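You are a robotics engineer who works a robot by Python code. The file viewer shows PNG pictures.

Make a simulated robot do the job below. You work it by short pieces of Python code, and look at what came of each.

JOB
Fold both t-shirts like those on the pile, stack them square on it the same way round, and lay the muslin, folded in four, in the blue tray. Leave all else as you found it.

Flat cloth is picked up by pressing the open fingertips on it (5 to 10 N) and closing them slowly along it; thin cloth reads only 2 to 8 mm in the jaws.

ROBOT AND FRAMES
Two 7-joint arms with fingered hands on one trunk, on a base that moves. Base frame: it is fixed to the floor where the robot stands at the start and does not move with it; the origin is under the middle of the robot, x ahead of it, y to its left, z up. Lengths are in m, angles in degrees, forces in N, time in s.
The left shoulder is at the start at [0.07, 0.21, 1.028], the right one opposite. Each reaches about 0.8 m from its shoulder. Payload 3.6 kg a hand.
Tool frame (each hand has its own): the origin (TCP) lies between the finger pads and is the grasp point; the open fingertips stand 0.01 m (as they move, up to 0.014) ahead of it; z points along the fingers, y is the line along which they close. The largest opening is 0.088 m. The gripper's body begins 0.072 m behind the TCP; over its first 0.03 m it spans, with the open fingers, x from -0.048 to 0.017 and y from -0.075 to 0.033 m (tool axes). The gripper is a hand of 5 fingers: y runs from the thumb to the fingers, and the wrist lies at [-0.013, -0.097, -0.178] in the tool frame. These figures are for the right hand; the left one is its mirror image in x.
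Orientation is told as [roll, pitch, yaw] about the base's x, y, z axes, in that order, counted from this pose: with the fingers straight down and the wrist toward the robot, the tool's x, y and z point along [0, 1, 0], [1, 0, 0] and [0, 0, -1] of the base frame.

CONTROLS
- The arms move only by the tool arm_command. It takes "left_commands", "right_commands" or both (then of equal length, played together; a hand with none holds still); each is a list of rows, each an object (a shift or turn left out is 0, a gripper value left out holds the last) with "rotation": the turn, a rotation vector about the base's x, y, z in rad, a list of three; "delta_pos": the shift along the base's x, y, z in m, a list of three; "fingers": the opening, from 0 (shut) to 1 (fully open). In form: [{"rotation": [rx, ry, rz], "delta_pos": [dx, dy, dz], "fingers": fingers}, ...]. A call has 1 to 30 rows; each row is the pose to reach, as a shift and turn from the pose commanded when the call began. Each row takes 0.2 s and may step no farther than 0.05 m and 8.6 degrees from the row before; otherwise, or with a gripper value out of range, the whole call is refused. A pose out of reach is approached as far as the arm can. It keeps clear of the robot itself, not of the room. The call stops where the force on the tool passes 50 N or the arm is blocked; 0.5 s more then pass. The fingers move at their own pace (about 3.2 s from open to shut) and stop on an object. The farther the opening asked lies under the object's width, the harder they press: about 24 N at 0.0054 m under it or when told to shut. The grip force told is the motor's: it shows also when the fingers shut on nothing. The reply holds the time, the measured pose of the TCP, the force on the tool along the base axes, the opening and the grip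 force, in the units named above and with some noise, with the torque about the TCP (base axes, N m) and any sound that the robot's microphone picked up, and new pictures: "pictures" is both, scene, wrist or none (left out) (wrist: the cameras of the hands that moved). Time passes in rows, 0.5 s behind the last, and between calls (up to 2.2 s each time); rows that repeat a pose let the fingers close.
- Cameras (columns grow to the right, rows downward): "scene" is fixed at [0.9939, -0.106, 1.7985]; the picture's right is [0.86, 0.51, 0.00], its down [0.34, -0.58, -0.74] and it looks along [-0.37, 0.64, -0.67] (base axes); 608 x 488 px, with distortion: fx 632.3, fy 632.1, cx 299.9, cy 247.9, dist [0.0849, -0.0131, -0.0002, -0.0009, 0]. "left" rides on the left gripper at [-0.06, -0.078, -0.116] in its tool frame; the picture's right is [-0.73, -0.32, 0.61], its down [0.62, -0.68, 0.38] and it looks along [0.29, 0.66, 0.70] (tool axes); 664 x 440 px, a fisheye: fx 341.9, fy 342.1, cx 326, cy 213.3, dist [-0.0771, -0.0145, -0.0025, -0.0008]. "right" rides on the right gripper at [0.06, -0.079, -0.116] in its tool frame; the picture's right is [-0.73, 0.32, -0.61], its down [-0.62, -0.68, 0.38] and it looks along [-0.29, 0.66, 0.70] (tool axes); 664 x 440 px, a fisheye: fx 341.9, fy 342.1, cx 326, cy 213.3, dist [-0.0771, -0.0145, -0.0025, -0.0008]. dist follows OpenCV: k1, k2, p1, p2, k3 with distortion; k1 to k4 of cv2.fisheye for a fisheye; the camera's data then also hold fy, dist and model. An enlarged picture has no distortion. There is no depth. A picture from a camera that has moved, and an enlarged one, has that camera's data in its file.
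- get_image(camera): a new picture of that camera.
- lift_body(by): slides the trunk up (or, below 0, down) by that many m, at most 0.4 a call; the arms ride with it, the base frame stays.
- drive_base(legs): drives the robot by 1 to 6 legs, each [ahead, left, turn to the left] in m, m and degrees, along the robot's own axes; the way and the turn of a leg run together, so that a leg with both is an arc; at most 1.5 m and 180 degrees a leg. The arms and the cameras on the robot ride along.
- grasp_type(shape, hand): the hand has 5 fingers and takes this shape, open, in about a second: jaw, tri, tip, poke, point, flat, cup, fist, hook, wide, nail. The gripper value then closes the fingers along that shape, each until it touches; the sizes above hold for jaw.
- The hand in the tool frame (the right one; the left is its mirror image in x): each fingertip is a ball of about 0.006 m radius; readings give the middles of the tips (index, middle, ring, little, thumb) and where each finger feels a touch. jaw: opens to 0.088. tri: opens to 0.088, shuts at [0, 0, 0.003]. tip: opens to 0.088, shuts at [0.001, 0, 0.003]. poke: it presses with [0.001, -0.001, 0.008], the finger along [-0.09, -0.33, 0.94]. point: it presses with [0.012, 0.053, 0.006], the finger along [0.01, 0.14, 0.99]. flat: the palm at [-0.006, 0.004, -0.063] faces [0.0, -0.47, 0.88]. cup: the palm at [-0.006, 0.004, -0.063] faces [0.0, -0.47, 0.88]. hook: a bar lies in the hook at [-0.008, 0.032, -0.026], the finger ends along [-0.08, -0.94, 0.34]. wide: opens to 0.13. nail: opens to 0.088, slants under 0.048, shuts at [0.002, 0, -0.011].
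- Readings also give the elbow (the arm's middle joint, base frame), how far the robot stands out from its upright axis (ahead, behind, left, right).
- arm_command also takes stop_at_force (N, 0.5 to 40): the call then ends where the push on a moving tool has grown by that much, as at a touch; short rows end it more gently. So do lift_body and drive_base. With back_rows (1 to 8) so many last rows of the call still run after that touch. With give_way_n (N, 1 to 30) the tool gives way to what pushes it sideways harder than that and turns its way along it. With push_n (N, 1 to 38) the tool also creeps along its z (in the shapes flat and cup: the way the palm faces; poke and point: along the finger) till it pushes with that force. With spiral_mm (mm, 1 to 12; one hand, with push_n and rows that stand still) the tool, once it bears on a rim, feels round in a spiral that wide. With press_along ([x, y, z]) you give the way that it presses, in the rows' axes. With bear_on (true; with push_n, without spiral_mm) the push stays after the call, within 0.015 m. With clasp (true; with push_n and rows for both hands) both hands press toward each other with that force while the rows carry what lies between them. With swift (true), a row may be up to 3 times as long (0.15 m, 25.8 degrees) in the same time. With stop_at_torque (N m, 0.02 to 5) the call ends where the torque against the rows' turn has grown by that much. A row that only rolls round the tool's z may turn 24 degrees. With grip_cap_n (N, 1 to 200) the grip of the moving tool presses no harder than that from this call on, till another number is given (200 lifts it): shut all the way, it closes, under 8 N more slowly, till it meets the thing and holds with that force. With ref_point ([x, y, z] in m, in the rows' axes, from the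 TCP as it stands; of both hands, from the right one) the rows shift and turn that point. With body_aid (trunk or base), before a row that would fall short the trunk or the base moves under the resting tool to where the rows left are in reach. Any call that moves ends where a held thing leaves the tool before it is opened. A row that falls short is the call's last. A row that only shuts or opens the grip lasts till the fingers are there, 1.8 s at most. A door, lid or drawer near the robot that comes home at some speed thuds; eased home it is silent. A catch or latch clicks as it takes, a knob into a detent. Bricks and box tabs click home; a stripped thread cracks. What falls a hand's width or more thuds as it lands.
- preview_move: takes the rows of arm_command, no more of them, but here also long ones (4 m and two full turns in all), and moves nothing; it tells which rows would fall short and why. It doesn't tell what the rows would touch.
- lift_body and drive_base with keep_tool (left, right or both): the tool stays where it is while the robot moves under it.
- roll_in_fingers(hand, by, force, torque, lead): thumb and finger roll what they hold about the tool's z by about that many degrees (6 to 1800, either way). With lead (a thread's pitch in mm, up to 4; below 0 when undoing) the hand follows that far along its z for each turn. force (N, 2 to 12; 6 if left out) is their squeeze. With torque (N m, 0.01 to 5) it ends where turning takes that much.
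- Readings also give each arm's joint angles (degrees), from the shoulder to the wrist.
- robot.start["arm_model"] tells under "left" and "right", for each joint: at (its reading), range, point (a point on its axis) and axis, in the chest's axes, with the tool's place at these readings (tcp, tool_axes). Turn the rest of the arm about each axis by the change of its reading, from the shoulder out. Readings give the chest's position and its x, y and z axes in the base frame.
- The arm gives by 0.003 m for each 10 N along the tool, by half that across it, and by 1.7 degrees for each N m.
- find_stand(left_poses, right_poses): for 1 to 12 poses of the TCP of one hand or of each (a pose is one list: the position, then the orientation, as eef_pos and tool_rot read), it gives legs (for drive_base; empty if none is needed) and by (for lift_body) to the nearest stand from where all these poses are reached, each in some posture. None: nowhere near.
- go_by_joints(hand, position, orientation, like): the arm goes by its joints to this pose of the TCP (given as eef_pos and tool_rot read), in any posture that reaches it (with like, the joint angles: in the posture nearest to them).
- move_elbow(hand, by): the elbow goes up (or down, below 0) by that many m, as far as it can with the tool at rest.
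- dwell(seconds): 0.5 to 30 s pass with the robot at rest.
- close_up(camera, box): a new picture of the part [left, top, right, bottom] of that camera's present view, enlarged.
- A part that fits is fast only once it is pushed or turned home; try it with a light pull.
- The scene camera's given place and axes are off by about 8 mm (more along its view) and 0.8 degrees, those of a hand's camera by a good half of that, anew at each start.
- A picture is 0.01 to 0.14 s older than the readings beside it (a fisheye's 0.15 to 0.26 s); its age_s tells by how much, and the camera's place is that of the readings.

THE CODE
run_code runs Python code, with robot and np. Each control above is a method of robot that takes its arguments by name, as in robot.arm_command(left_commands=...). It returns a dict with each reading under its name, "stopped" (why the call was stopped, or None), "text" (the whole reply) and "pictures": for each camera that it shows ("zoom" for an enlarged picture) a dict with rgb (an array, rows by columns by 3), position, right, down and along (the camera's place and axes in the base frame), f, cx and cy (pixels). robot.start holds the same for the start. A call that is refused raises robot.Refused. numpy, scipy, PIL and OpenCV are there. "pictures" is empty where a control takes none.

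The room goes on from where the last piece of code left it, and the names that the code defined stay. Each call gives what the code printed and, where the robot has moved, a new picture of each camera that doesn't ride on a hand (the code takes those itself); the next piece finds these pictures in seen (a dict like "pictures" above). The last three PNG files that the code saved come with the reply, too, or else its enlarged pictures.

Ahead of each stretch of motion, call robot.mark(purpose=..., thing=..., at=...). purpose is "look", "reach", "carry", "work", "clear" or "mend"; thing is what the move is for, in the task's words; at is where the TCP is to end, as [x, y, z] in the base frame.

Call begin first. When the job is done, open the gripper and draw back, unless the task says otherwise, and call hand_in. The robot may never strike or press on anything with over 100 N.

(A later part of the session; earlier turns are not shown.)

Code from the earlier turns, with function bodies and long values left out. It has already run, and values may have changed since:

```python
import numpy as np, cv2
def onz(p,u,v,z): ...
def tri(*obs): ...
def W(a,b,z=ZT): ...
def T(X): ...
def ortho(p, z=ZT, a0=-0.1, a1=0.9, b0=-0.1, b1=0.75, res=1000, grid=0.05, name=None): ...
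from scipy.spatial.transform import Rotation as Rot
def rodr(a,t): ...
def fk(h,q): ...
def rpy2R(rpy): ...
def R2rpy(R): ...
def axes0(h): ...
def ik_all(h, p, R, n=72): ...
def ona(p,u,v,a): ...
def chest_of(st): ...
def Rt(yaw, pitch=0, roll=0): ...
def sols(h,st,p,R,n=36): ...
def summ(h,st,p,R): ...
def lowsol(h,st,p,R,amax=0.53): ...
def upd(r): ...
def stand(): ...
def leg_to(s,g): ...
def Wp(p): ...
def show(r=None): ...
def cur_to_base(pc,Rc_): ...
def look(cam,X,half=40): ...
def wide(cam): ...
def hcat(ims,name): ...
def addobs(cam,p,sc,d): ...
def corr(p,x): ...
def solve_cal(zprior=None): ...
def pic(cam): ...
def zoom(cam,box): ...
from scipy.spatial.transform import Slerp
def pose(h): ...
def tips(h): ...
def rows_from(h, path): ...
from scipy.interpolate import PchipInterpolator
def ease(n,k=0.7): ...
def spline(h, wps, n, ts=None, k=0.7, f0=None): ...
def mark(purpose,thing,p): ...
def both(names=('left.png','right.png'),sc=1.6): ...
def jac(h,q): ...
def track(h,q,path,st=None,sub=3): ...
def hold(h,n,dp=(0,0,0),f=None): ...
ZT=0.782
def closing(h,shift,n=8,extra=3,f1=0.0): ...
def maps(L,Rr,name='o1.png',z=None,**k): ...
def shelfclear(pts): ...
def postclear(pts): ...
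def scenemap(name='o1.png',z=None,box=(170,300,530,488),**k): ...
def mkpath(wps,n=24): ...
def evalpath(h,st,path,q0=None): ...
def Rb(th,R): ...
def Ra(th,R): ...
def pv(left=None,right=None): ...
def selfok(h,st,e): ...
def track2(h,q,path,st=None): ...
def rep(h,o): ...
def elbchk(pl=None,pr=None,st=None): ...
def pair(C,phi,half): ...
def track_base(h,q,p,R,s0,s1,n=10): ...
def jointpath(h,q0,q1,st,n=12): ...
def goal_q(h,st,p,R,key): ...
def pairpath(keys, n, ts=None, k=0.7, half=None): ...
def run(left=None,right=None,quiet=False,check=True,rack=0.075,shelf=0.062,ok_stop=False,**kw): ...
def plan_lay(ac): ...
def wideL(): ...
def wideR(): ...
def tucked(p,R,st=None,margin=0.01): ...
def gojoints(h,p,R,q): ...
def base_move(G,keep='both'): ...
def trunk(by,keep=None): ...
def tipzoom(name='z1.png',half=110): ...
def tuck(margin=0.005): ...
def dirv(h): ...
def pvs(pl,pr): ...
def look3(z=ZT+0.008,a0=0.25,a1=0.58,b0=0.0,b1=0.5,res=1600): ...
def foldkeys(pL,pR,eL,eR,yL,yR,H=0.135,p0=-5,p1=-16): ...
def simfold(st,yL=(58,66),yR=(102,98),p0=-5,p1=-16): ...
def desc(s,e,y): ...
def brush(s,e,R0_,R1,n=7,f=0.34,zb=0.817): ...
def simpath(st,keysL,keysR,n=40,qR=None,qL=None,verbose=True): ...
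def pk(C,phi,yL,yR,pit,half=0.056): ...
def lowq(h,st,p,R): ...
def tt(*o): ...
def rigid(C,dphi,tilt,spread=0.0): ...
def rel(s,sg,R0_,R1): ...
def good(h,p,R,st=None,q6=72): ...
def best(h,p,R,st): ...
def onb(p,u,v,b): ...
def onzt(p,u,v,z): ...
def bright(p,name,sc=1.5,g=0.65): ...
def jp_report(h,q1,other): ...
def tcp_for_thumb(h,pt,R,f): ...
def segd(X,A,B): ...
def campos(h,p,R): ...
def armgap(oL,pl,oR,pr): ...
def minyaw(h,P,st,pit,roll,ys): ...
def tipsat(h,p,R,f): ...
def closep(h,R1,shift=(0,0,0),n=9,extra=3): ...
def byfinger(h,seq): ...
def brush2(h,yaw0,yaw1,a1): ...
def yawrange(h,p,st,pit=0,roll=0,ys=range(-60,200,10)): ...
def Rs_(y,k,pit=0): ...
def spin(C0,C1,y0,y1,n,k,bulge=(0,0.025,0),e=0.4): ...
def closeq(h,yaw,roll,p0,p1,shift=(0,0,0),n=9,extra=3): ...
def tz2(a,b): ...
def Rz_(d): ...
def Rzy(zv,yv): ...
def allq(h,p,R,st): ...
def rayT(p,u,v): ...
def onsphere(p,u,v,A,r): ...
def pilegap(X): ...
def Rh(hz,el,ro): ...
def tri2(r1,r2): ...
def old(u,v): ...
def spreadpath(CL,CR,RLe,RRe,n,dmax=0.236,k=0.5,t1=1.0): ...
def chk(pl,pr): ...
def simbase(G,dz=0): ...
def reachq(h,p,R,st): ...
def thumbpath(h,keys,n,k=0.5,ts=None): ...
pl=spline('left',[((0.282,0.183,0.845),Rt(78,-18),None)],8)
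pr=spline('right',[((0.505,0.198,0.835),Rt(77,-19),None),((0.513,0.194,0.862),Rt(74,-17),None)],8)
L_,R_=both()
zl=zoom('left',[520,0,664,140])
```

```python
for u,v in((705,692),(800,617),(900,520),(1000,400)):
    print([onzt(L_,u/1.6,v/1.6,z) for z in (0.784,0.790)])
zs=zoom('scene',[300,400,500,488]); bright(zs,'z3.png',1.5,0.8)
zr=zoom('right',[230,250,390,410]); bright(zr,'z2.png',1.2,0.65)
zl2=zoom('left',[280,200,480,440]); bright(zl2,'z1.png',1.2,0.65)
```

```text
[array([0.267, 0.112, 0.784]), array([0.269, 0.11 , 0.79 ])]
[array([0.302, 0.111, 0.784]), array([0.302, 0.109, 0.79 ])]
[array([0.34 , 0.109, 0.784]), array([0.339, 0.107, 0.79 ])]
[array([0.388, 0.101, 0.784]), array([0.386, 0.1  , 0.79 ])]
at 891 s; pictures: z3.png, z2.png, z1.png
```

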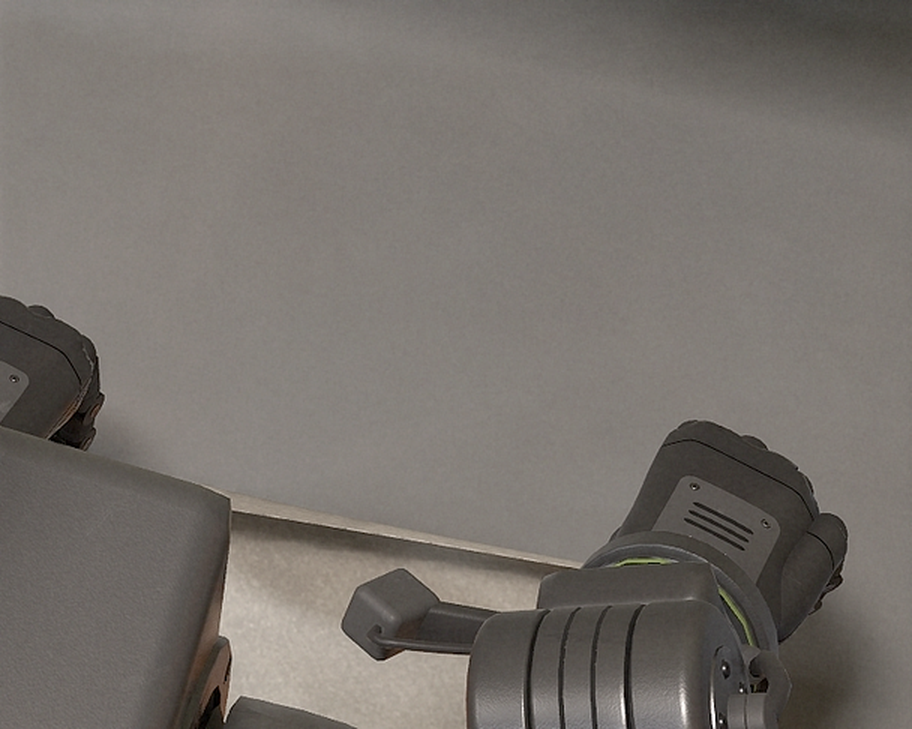

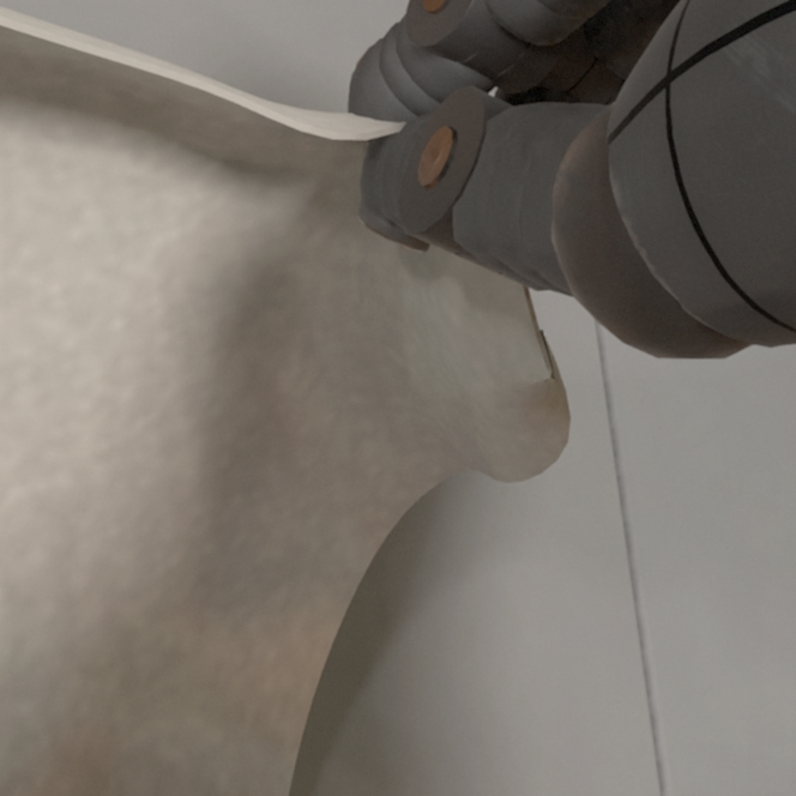

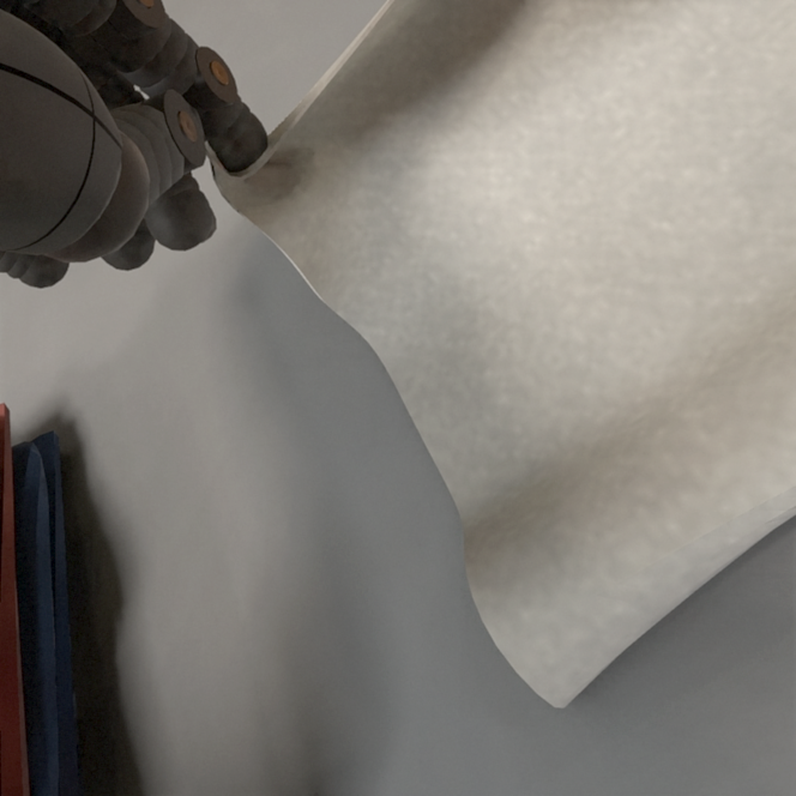

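```python
pl=spline('left',[((0.286,0.160,0.885),Rt(74,-28),None),((0.287,0.132,0.908),Rt(70,-34),None)],8)
for y,pt in((72,-24),(66,-28),(62,-28)):
    pr=spline('right',[((0.512,0.168,0.896),Rt((74+y)/2,(-17+pt)/2),None),((0.512,0.138,0.917),Rt(y,pt),None)],8)
    print(y,pt); chk(pl,pr)
print([round(float(np.linalg.norm(a[0]-b[0])),4) for a,b in zip(pl,pr)],np.linalg.norm(pose('left')[0]-pose('right')[0]))
```

```text
72 -24
every row is in reach
  left shelf 0.288 rack 0.370 q6 -80 q4 107..120 flags [] end [ 33  29 -98 120 -42 -78  89] [-0.08 -0.    1.04]
  right shelf 0.272 rack 0.116 q6 -52 q4 119..134 flags [] end [-31  11  -4 134 -24 -49  36] [ 0.51 -0.31  1.01]
armgap [0.181 0.167 0.223 0.116]
66 -28
every row is in reach
  left shelf 0.288 rack 0.370 q6 -80 q4 107..120 flags [] end [ 33  29 -98 120 -42 -78  89] [-0.08 -0.    1.04]
  right shelf 0.272 rack 0.118 q6 -52 q4 119..132 flags [] end [-32   3  -5 132 -36 -45  41] [ 0.47 -0.31  1.  ]
armgap [0.171 0.154 0.218 0.116]
62 -28
every row is in reach
  left shelf 0.288 rack 0.370 q6 -80 q4 107..120 flags [] end [ 33  29 -98 120 -42 -78  89] [-0.08 -0.    1.04]
  right shelf 0.272 rack 0.119 q6 -52 q4 119..132 flags [] end [-31   0  -5 132 -42 -46  43] [ 0.45 -0.31  1.  ]
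armgap [0.161 0.146 0.215 0.115]
[0.2284, 0.2279, 0.2274, 0.2268, 0.2262, 0.2257, 0.2254, 0.2253] 0.2286244300156919
at 891 s; pictures: scene
```

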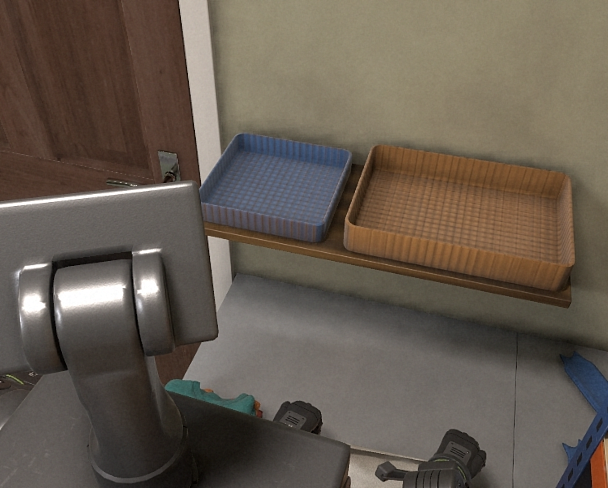

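```python
pl=spline('left',[((0.286,0.160,0.885),Rt(69,-26),None),((0.287,0.132,0.908),Rt(64,-32),None)],8)
pr=spline('right',[((0.512,0.168,0.896),Rt(73,-21),None),((0.513,0.138,0.917),Rt(72,-24),None)],8)
chk(pl,pr)
mark('work','muslin',pr[-1][0])
r=run(left=pl,right=pr)
L_,R_=both()
zs=zoom('scene',[300,400,500,488])
ortho(zs,z=ZT+0.003,a0=0.2,a1=0.64,b0=0.08,b1=0.32,res=2400,grid=0.02,name='o1.png');
```

```text
every row is in reach
  left shelf 0.287 rack 0.371 q6 -76 q4 107..121 flags [] end [  42   31 -105  121  -37  -75   92] [-0.08  0.03  1.07]
  right shelf 0.272 rack 0.117 q6 -52 q4 119..134 flags [] end [-31  11  -4 134 -24 -49  36] [ 0.52 -0.31  1.01]
armgap [0.182 0.167 0.224 0.117]
stopped: None t 893.1
left [0.2863 0.1318 0.9077] [  0.3 -31.9  64.1] F [ 0.9  1.8 -2.6] w 0.0 g 24.2 elb [-0.09 -0.01  1.04] q [ 31  32 -94 122 -39 -70  84]
right [0.5141 0.1384 0.9168] [ -0.2 -24.   72.4] F [-1.6 -1.  -0.5] w 0.0 g 11.5 elb [ 0.52 -0.31  1.01] q [-31  12  -4 134 -23 -49  35]
stand [ 0.248 -0.235 87.8    1.28 ] out [0.41, 0.27, 0.41, 0.32]
at 893 s; pictures: scene, left.png, right.png, o1.png
```

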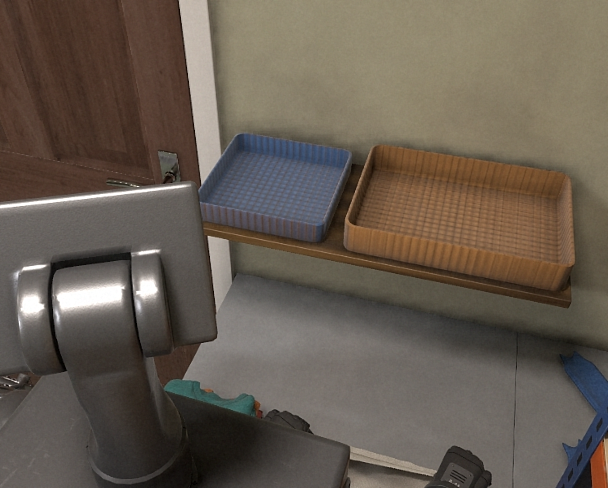

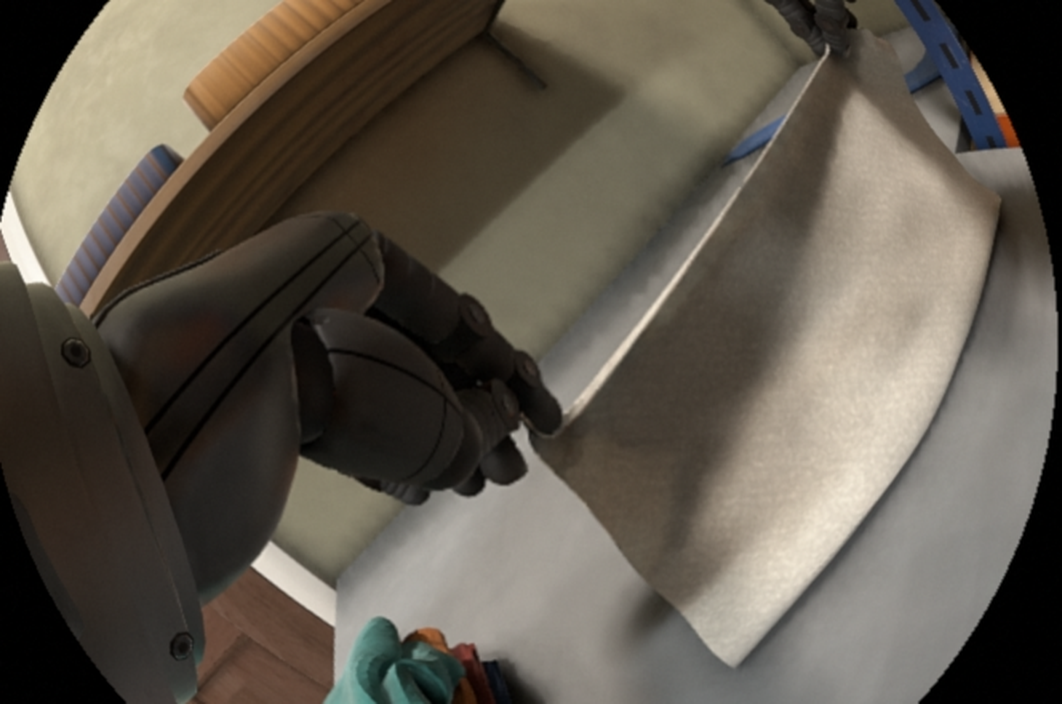

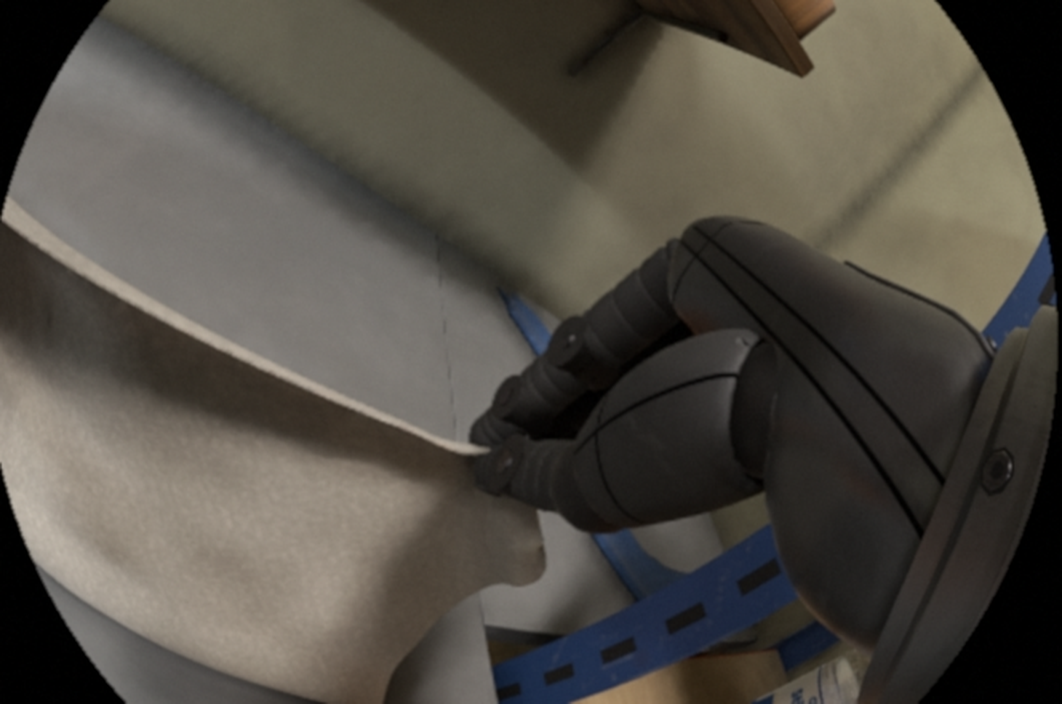

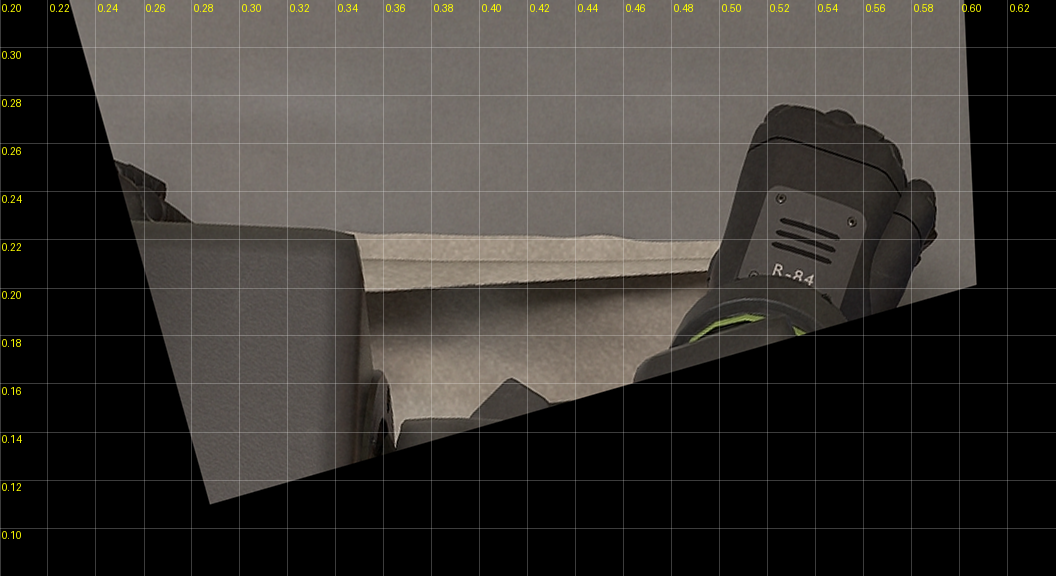

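```python
for u,v in((736,667),(800,597),(880,497),(950,385),(1001,200)):
    print([onzt(L_,u/1.6,v/1.6,z) for z in (0.784,0.790)])
for u,v in((40,570),(150,642),(290,698)):
    print('R',[onzt(R_,u/1.6,v/1.6,z) for z in (0.784,0.790)])
zl=zoom('left',[480,0,664,200]); bright(zl,'z1.png',1.3,0.7)
```

```text
[array([0.268, 0.11 , 0.784]), array([0.269, 0.106, 0.79 ])]
[array([0.305, 0.109, 0.784]), array([0.304, 0.105, 0.79 ])]
[array([0.355, 0.104, 0.784]), array([0.352, 0.1  , 0.79 ])]
[array([0.414, 0.096, 0.784]), array([0.41 , 0.092, 0.79 ])]
[array([0.552, 0.092, 0.784]), array([0.543, 0.089, 0.79 ])]
R [array([0.391, 0.098, 0.784]), array([0.392, 0.097, 0.79 ])]
R [array([0.446, 0.096, 0.784]), array([0.445, 0.094, 0.79 ])]
R [array([0.507, 0.091, 0.784]), array([0.504, 0.09 , 0.79 ])]
at 893 s; pictures: z1.png
```

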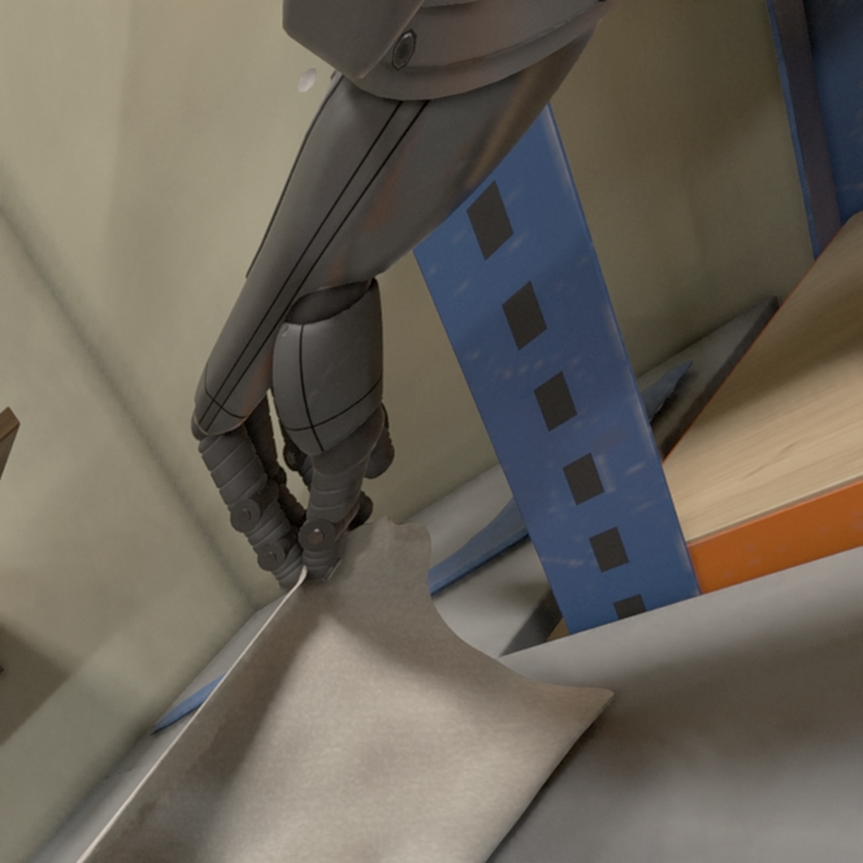

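```python
ts=[0.27,0.48,0.74,1.0]
pl=spline('left',[((0.288,0.078,0.885),Rt(58,-34),None),((0.288,0.115,0.880),Rt(61,-30),None),((0.288,0.165,0.858),Rt(70,-22),None),((0.288,0.196,0.822),Rt(79,-14),None)],20,ts=ts)
pr=spline('right',[((0.512,0.098,0.908),Rt(70,-28),None),((0.513,0.132,0.903),Rt(72,-24),None),((0.514,0.180,0.872),Rt(75,-17),None),((0.514,0.206,0.826),Rt(78,-12),None)],20,ts=ts)
chk(pl,pr)
print([round(float(np.linalg.norm(a[0]-b[0])),4) for a,b in zip(pl,pr)])
def pg(pa): return min(pilegap(p+R@np.array(v)) for p,R,_ in pa for v in [(0.048,-0.075,-0.072),(0.048,-0.075,-0.10),(0.048,0.033,-0.072),(0.053,-0.097,-0.178),(0.04,-0.13,-0.16),(0.048,0,-0.01)])
print(pg(pl))
```

```text
every row is in reach
  left shelf 0.279 rack 0.360 q6 -71 q4 99..122 flags [] end [ 34  20 -86  99 -16 -71  84] [-0.03  0.01  1.03]
  right shelf 0.267 rack 0.102 q6 -52 q4 110..136 flags [] end [-13  17  -8 110  -8 -50  31] [ 0.55 -0.21  0.99]
armgap [0.183 0.169 0.222 0.114]
[0.2277, 0.2273, 0.2268, 0.2264, 0.2262, 0.2261, 0.2261, 0.2263, 0.2266, 0.2269, 0.227, 0.2271, 0.227, 0.2269, 0.2267, 0.2265, 0.2264, 0.2264, 0.2263, 0.2263]
0.029016285862580145
at 893 s; pictures: scene
```

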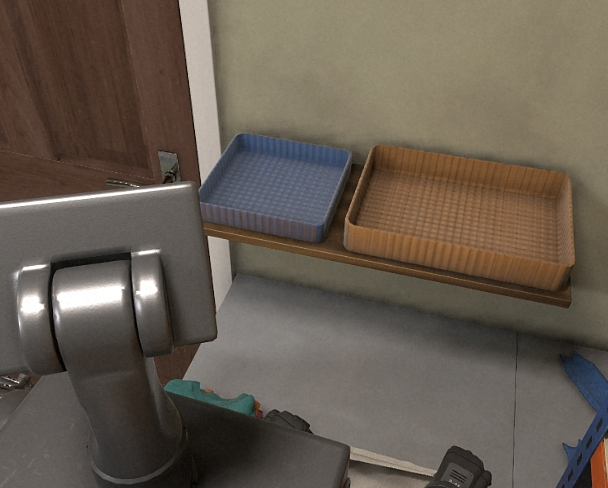

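```python
pl=spline('left',[((0.288,0.084,0.889),Rt(58,-34),None),((0.288,0.118,0.882),Rt(61,-30),None),((0.288,0.165,0.858),Rt(70,-22),None),((0.288,0.196,0.822),Rt(79,-14),None)],20,ts=ts)
pr=spline('right',[((0.512,0.102,0.910),Rt(69,-28),None),((0.513,0.134,0.903),Rt(70,-25),None),((0.514,0.180,0.872),Rt(71,-19),None),((0.514,0.206,0.826),Rt(73,-14),None)],20,ts=ts)
chk(pl,pr)
mark('work','muslin',pr[-1][0])
r=run(left=pl,right=pr)
L_,R_=both()
ortho(L_,z=ZT+0.008,a0=0.24,a1=0.58,b0=0.06,b1=0.26,res=3000,grid=0.02,name='o2.png');
```

```text
every row is in reach
  left shelf 0.279 rack 0.360 q6 -71 q4 99..122 flags [] end [ 34  20 -86  99 -16 -71  84] [-0.03  0.01  1.03]
  right shelf 0.271 rack 0.119 q6 -51 q4 110..136 flags [] end [-14  12  -6 110 -16 -49  33] [ 0.52 -0.22  0.98]
armgap [0.17  0.16  0.221 0.108]
stopped: None t 897.7
left [0.2877 0.1955 0.8215] [ -0.1 -13.8  79.2] F [ 1.7  1.  -0.6] w 0.0 g 24.5 elb [-0.03 -0.    1.03] q [ 31  20 -83  99 -17 -70  82]
right [0.5144 0.206  0.8262] [ -0.1 -14.2  72.8] F [-1.4 -1.2 -0.2] w 0.0 g 12.2 elb [ 0.55 -0.22  0.99] q [-12  18 -11 110 -17 -51  42]
stand [ 0.248 -0.235 87.8    1.28 ] out [0.48, 0.27, 0.35, 0.36]
at 898 s; pictures: scene, left.png, right.png, o2.png
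```

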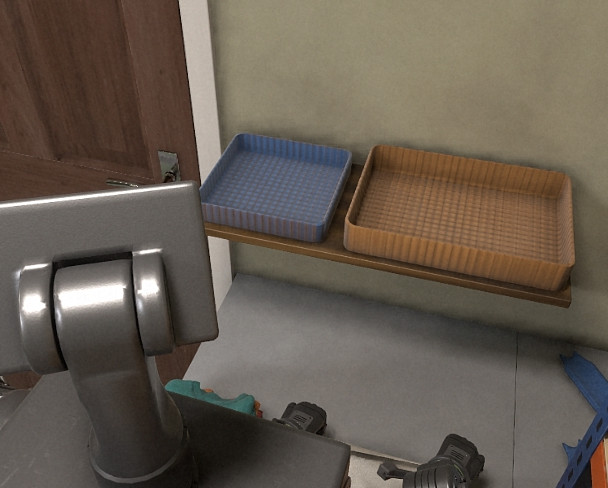

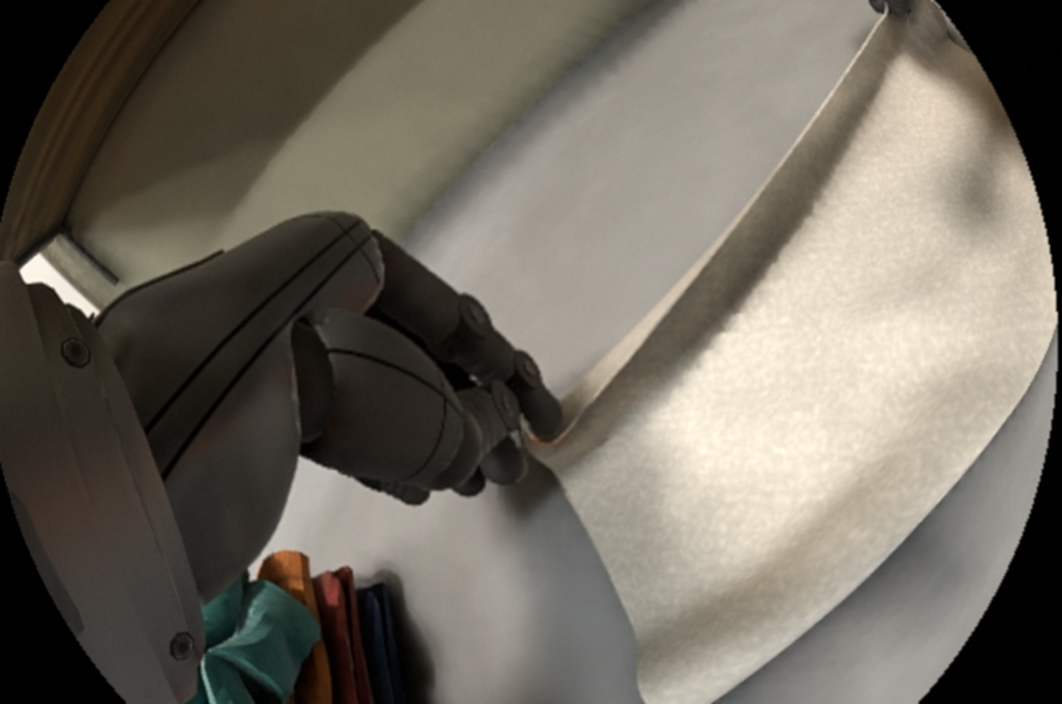

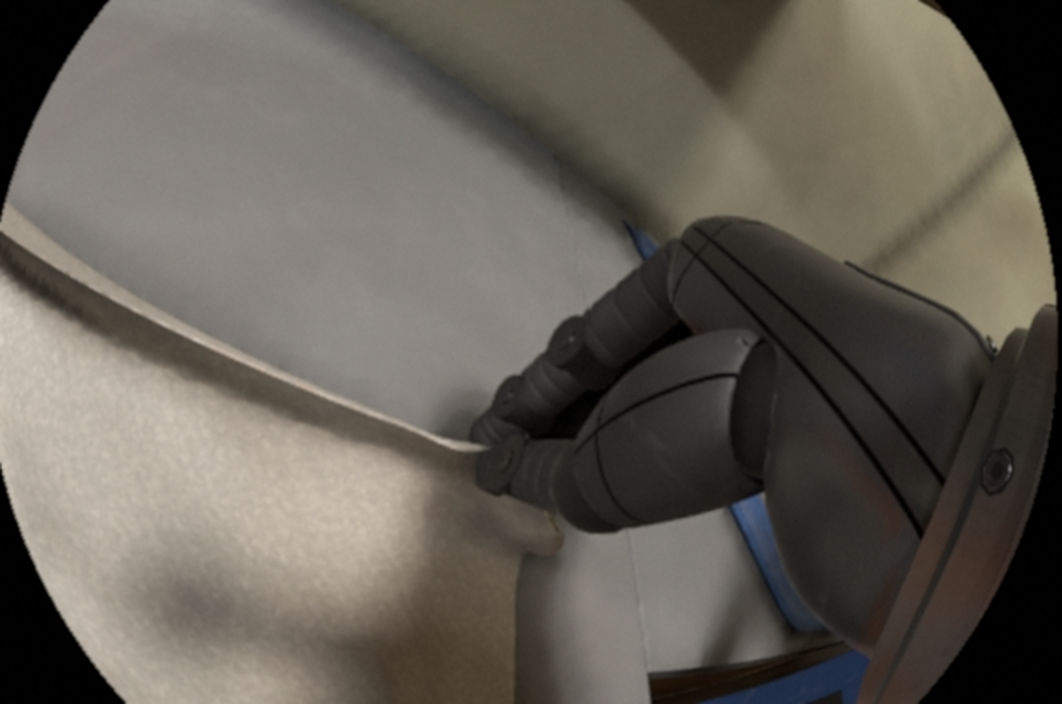

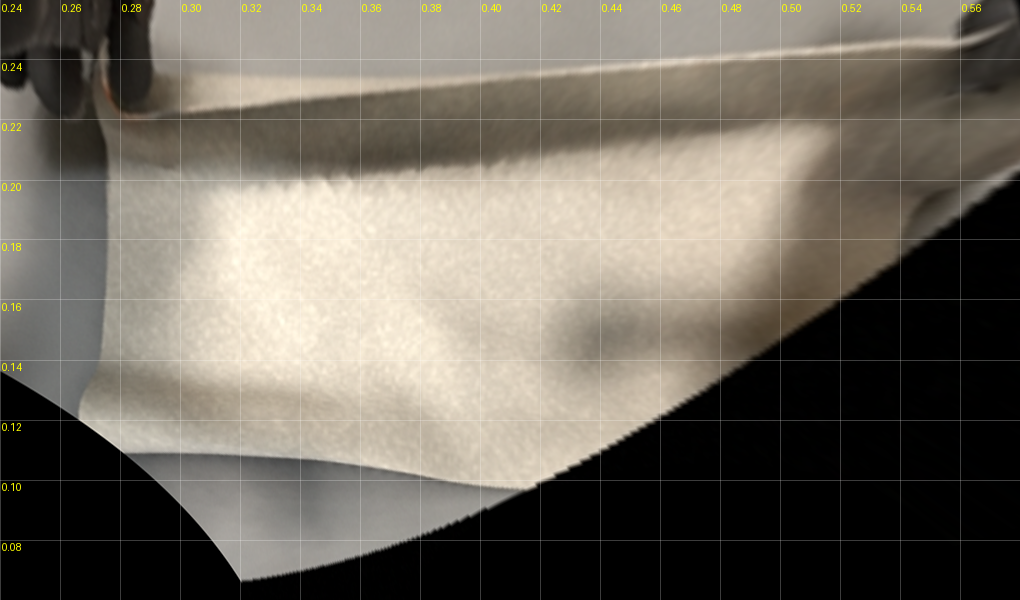

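```python
zr=zoom('right',[0,60,160,440]); bright(zr,'z2.png',1.5,0.75)
zl=zoom('left',[500,0,664,260]); bright(zl,'z1.png',1.5,0.75)
zl2=zoom('left',[280,200,520,440]); bright(zl2,'z3.png',1.5,0.75)
```

```text
at 898 s; pictures: z2.png, z1.png, z3.png
```

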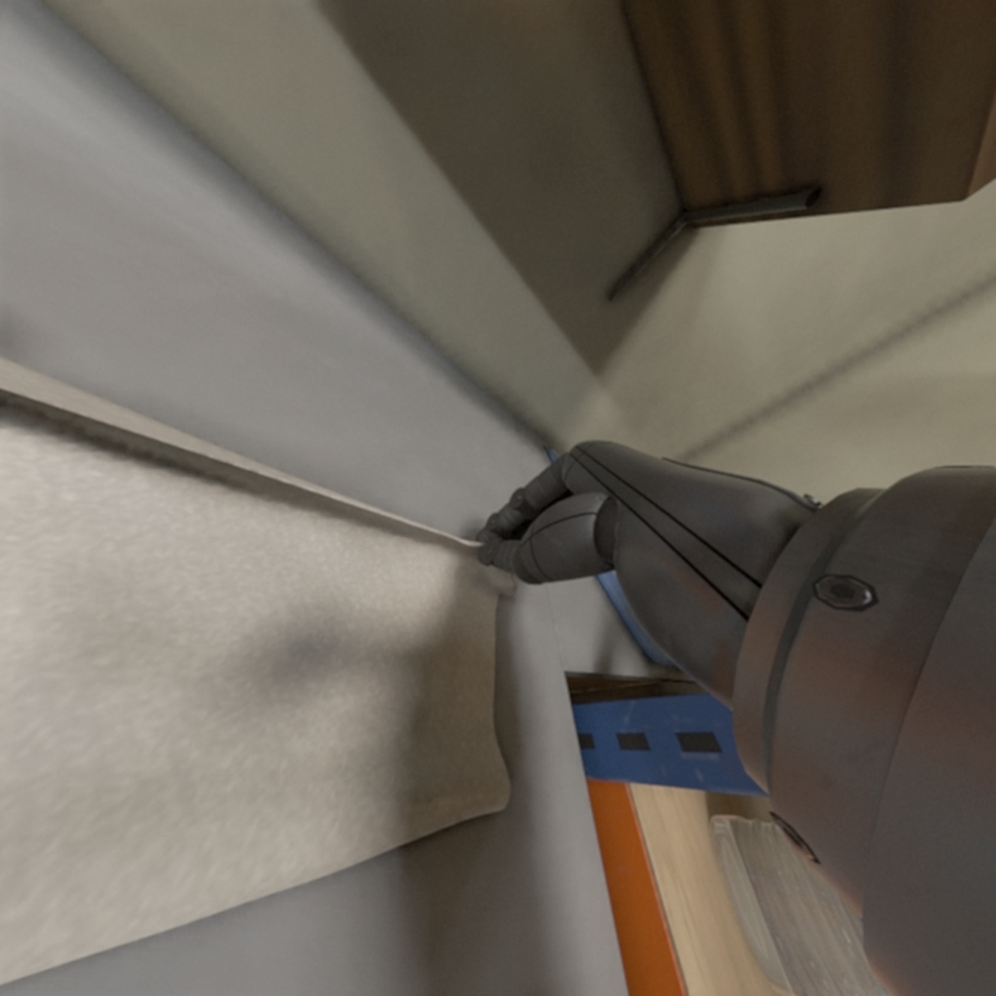

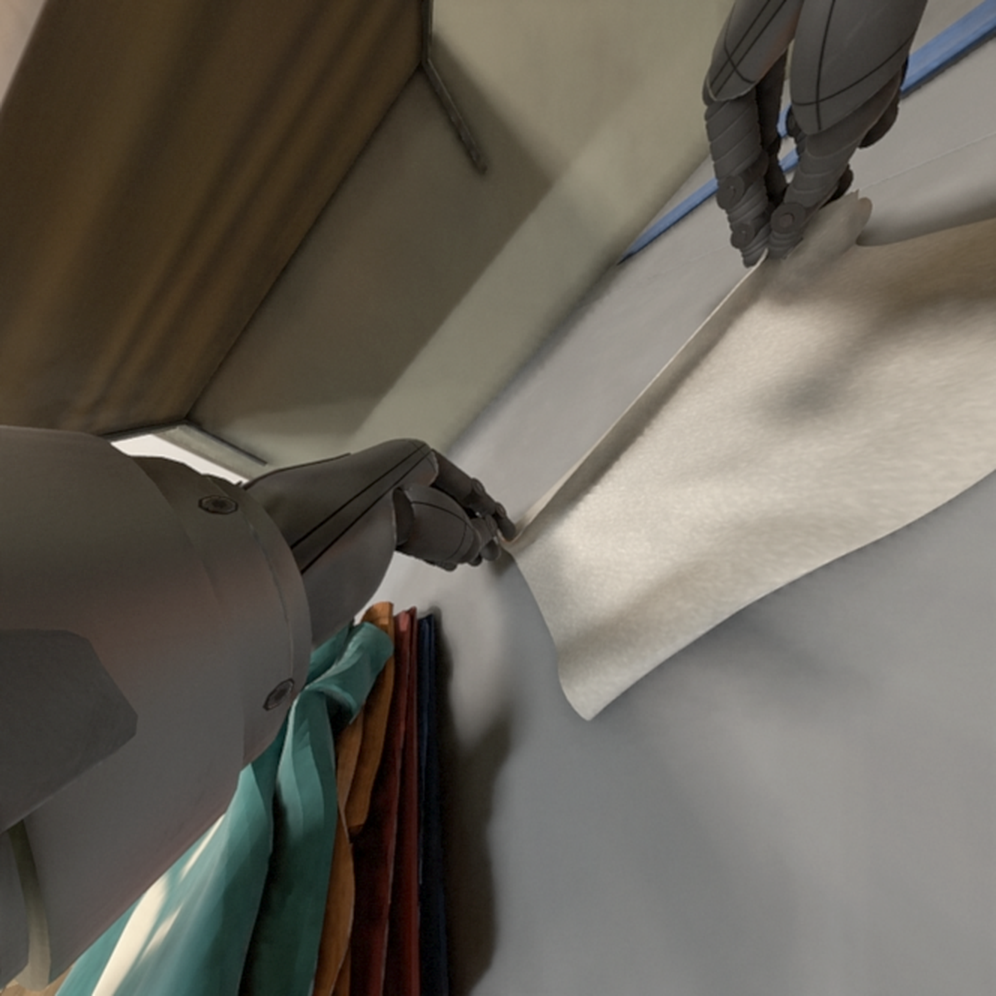

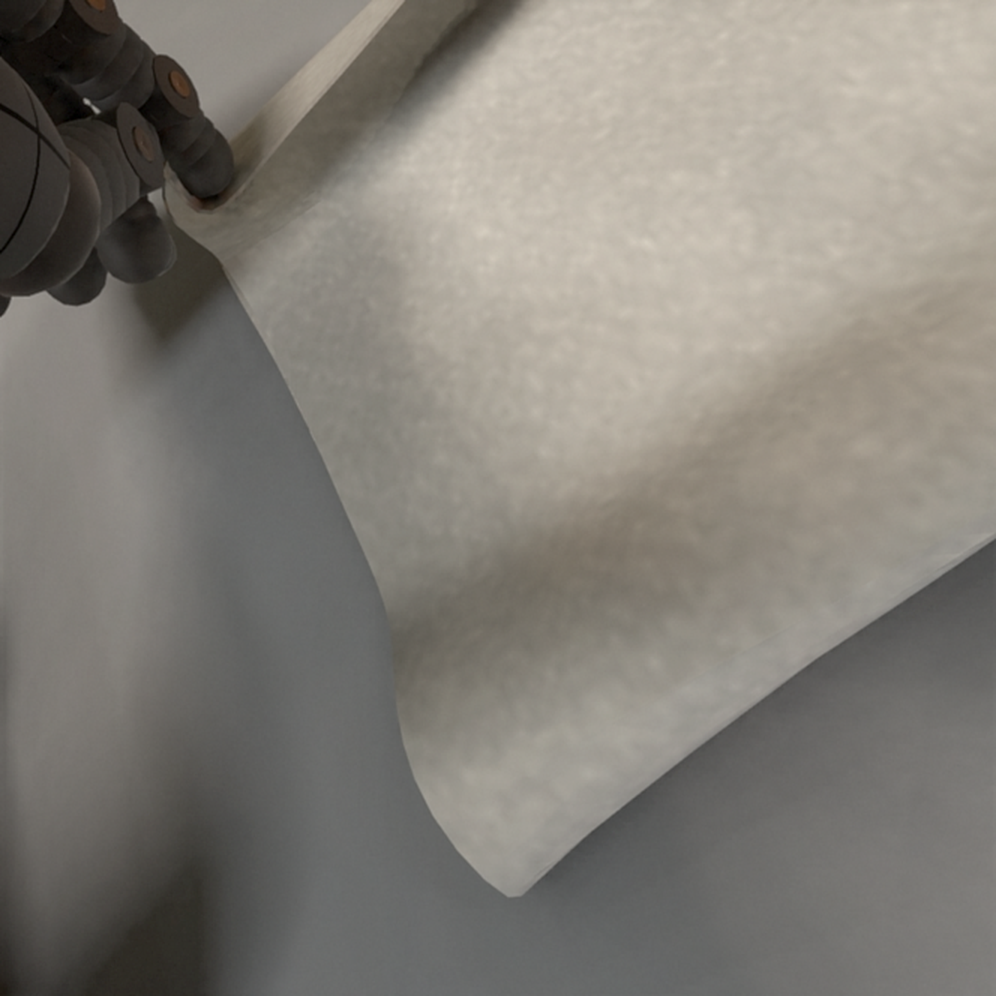

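```python
def ona(p,u,v,a):
    A=np.array(T(onz(p,u,v,0.70)));B=np.array(T(onz(p,u,v,0.80))); t=(a-A[0])/(B[0]-A[0]); return A+t*(B-A)
for a in (0.274,0.278):
    P_=np.array([ona(zl2,u/1.5,v/1.5,a) for u,v in((165,180),(172,218),(222,262),(270,352),(330,470),(383,600),(398,705),(415,780),(460,855),(515,897))])
    print(np.round(P_[:,1:],3).tolist(), np.linalg.norm(np.diff(P_,axis=0),axis=1).sum())
for a in (0.545,0.549):
    P_=np.array([ona(zr,u/1.5,v/1.5,a) for u,v in((513,578),(514,590),(499,597),(495,650),(494,720),(502,755),(510,785),(505,808))])
    print(np.round(P_[:,1:],3).tolist(), np.linalg.norm(np.diff(P_,axis=0),axis=1).sum())
print([onzt(zr,u/1.5,v/1.5,0.789) for u,v in((505,808),(400,845),(200,920),(5,982))])
```

```text
[[0.239, 0.792], [0.22, 0.798], [0.214, 0.785], [0.189, 0.785], [0.162, 0.786], [0.14, 0.792], [0.125, 0.802], [0.117, 0.807], [0.11, 0.804], [0.107, 0.797]] 0.15147014984852397
[[0.226, 0.802], [0.209, 0.807], [0.204, 0.795], [0.18, 0.795], [0.156, 0.796], [0.135, 0.801], [0.121, 0.811], [0.114, 0.815], [0.108, 0.813], [0.105, 0.806]] 0.13966283412246241
[[0.199, 0.81], [0.191, 0.81], [0.191, 0.795], [0.16, 0.789], [0.128, 0.785], [0.116, 0.79], [0.107, 0.795], [0.1, 0.791]] 0.11832061142384503
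[[0.202, 0.807], [0.193, 0.806], [0.193, 0.791], [0.161, 0.784], [0.128, 0.781], [0.115, 0.786], [0.106, 0.791], [0.099, 0.786]] 0.12241340347985026
[array([0.547, 0.099, 0.789]), array([0.497, 0.1  , 0.789]), array([0.448, 0.099, 0.789]), array([0.423, 0.1  , 0.789])]
at 898 s; pictures: none, as the robot has not moved
```

```python
def layrel(h,end,yaw0,yaw1,p0,p1,da,out):
    p,R=pose(h); t0=p+R@np.array([0,-0.0065,0.002]); e=np.array(end); path=[]
    for t,s in((0.2,0.12),(0.48,0.36),(0.74,0.64),(0.92,0.88),(1,1)):
        R=Rt(yaw0+(yaw1-yaw0)*t,p0+(p1-p0)*t); q=t0+(e-t0)*np.array([t,t,s]); path.append((tcp_for_thumb(h,q,R,0),R,0.0))
    R=Rt(yaw1,p1)
    for db,dz,f in((0.000,0,0.1),(0.001,-0.001,0.2),(0.002,-0.002,0.3),(0.006,-0.002,0.36),(0.013,-0.002,0.36),(0.022,-0.002,0.36),(0.031,-0.002,0.36),(0.039,-0.001,0.36),(0.044,0.004,0.36),(0.045,0.016,0.36)):
        path.append((tcp_for_thumb(h,e+np.array([da*db/0.045,db,dz]),R,f),R,f))
    return path
pl=layrel('left',(0.287,0.206,0.7975),79,83,-14,-10,-0.004,None)
pr=layrel('right',(0.512,0.219,0.7975),73,72,-14,-10,0.012,None)
def extend(h,pa,wps,n):
    p0,R0_,f0=pa[-1]; ps=np.array([p0]+[w[0] for w in wps],float); ts=np.linspace(0,1,len(ps)); t=ease(n,0.0); t=1-(1-t)**1.5
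    P_=PchipInterpolator(ts,ps)(t); Rr=Slerp(ts,Rot.from_matrix([R0_]+[w[1] for w in wps]))(np.clip(t,0,1)).as_matrix(); F=np.interp(t,ts,[f0]+[w[2] for w in wps])
    return pa+[(P_[i],Rr[i],F[i]) for i in range(n)]
pl=extend('left',pl,[((0.285,0.24,0.86),Rt(76,-12),0.36),((0.29,0.19,0.90),Rt(58,-12),0.4)],7)
pr=extend('right',pr,[((0.51,0.235,0.86),Rt(70,-16),0.36),((0.50,0.18,0.90),Rt(70,-18),0.36)],7)
chk(pl,pr); print(pg(pl)); print([round(float(np.linalg.norm(a[0]-b[0])),4) for a,b in zip(pl[:6],pr[:6])])
```

```text
every row is in reach
  left shelf 0.212 rack 0.352 q6 -70 q4 82..114 flags [] end [ 42  30 -83 114   3 -62  63] [-0.08  0.04  1.07]
  right shelf 0.208 rack 0.100 q6 -62 q4 91..127 flags [] end [-17  17 -12 127 -22 -62  42] [ 0.54 -0.24  0.99]
armgap [0.162 0.155 0.209 0.101]
0.03464443154902494
[0.2269, 0.2267, 0.2266, 0.2265, 0.2265, 0.2273]
at 898 s; pictures: scene
```

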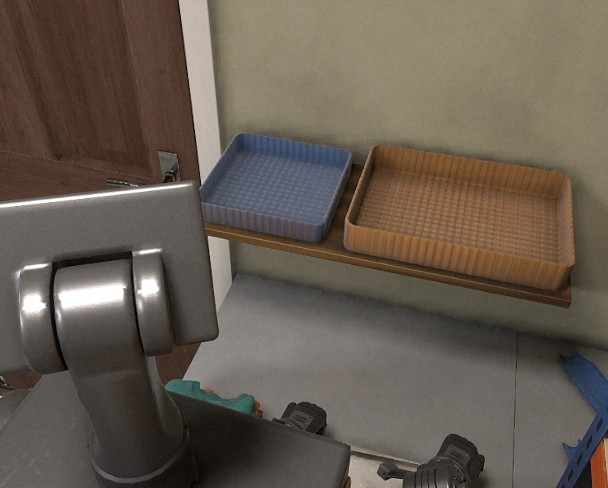

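```python
mark('work','muslin',pose('right')[0])
tuck()
pl=layrel('left',(0.287,0.206,0.7975),79,83,-14,-10,-0.004,None)
pr=layrel('right',(0.512,0.219,0.7975),73,73,-14,-10,0.02,None)
pl=extend('left',pl,[((0.285,0.24,0.86),Rt(76,-12),0.36),((0.29,0.19,0.90),Rt(58,-12),0.4)],7)
pr=extend('right',pr,[((0.52,0.235,0.86),Rt(69,-16),0.36),((0.505,0.18,0.90),Rt(68,-18),0.36)],7)
chk(pl,pr)
```

```text
tuck: now [ 0.549 -0.214  0.986] lowest [ 0.483 -0.222  0.976] innermost [ 0.483 -0.222  0.976]
stopped: None t 898.4
left [0.2876 0.1954 0.8214] [ -0.1 -13.9  79.2] F [ 2.1  1.1 -0.3] w 0.0 g 23.9 elb [-0.03 -0.    1.03] q [ 31  20 -83  99 -17 -70  82]
right [0.5144 0.2058 0.8262] [ -0.2 -14.2  72.8] F [-2.7 -1.8 -0.8] w 0.0 g 11.5 elb [ 0.53 -0.22  0.98] q [-13  13  -8 110 -16 -50  36]
stand [ 0.248 -0.235 87.8    1.28 ] out [0.48, 0.27, 0.35, 0.34]
every row is in reach
  left shelf 0.212 rack 0.352 q6 -70 q4 82..115 flags [] end [ 42  30 -83 115   3 -63  63] [-0.08  0.04  1.07]
  right shelf 0.208 rack 0.099 q6 -60 q4 91..126 flags [] end [-18  11  -8 126 -23 -60  37] [ 0.51 -0.24  0.98]
armgap [0.164 0.157 0.213 0.101]
at 898 s; pictures: scene
```

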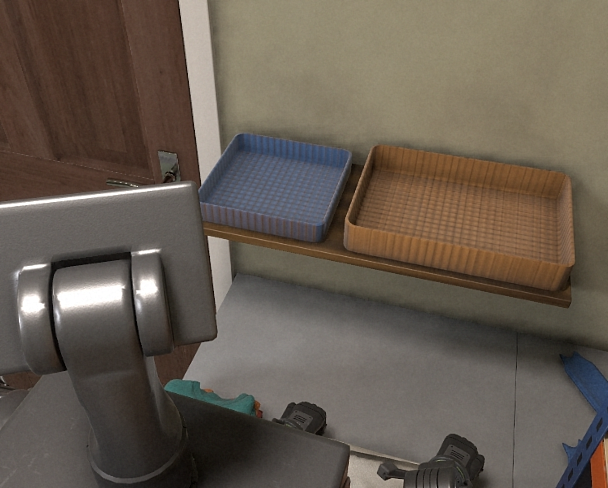

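```python
mark('clear','muslin',pr[-1][0])
r=run(left=pl,right=pr)
L_,R_=both()
ortho(R_,z=ZT+0.006,a0=0.24,a1=0.58,b0=0.06,b1=0.28,res=3000,grid=0.02,name='o2.png');
```

```text
stopped: None t 903.5
left [0.2894 0.1905 0.9003] [  0.  -12.   57.9] F [-0.5  1.  -1.7] w 0.0348 g 0.0 elb [-0.08  0.03  1.07] q [ 42  30 -83 115   3 -63  63]
right [0.5054 0.1803 0.8999] [  0.  -17.7  68.1] F [ 0.6 -1.6 -0.3] w 0.0315 g 0.1 elb [ 0.52 -0.24  0.98] q [-18  12  -9 126 -23 -61  38]
stand [ 0.248 -0.235 87.8    1.28 ] out [0.48, 0.27, 0.4, 0.33]
at 903 s; pictures: scene, left.png, right.png, o2.png
```

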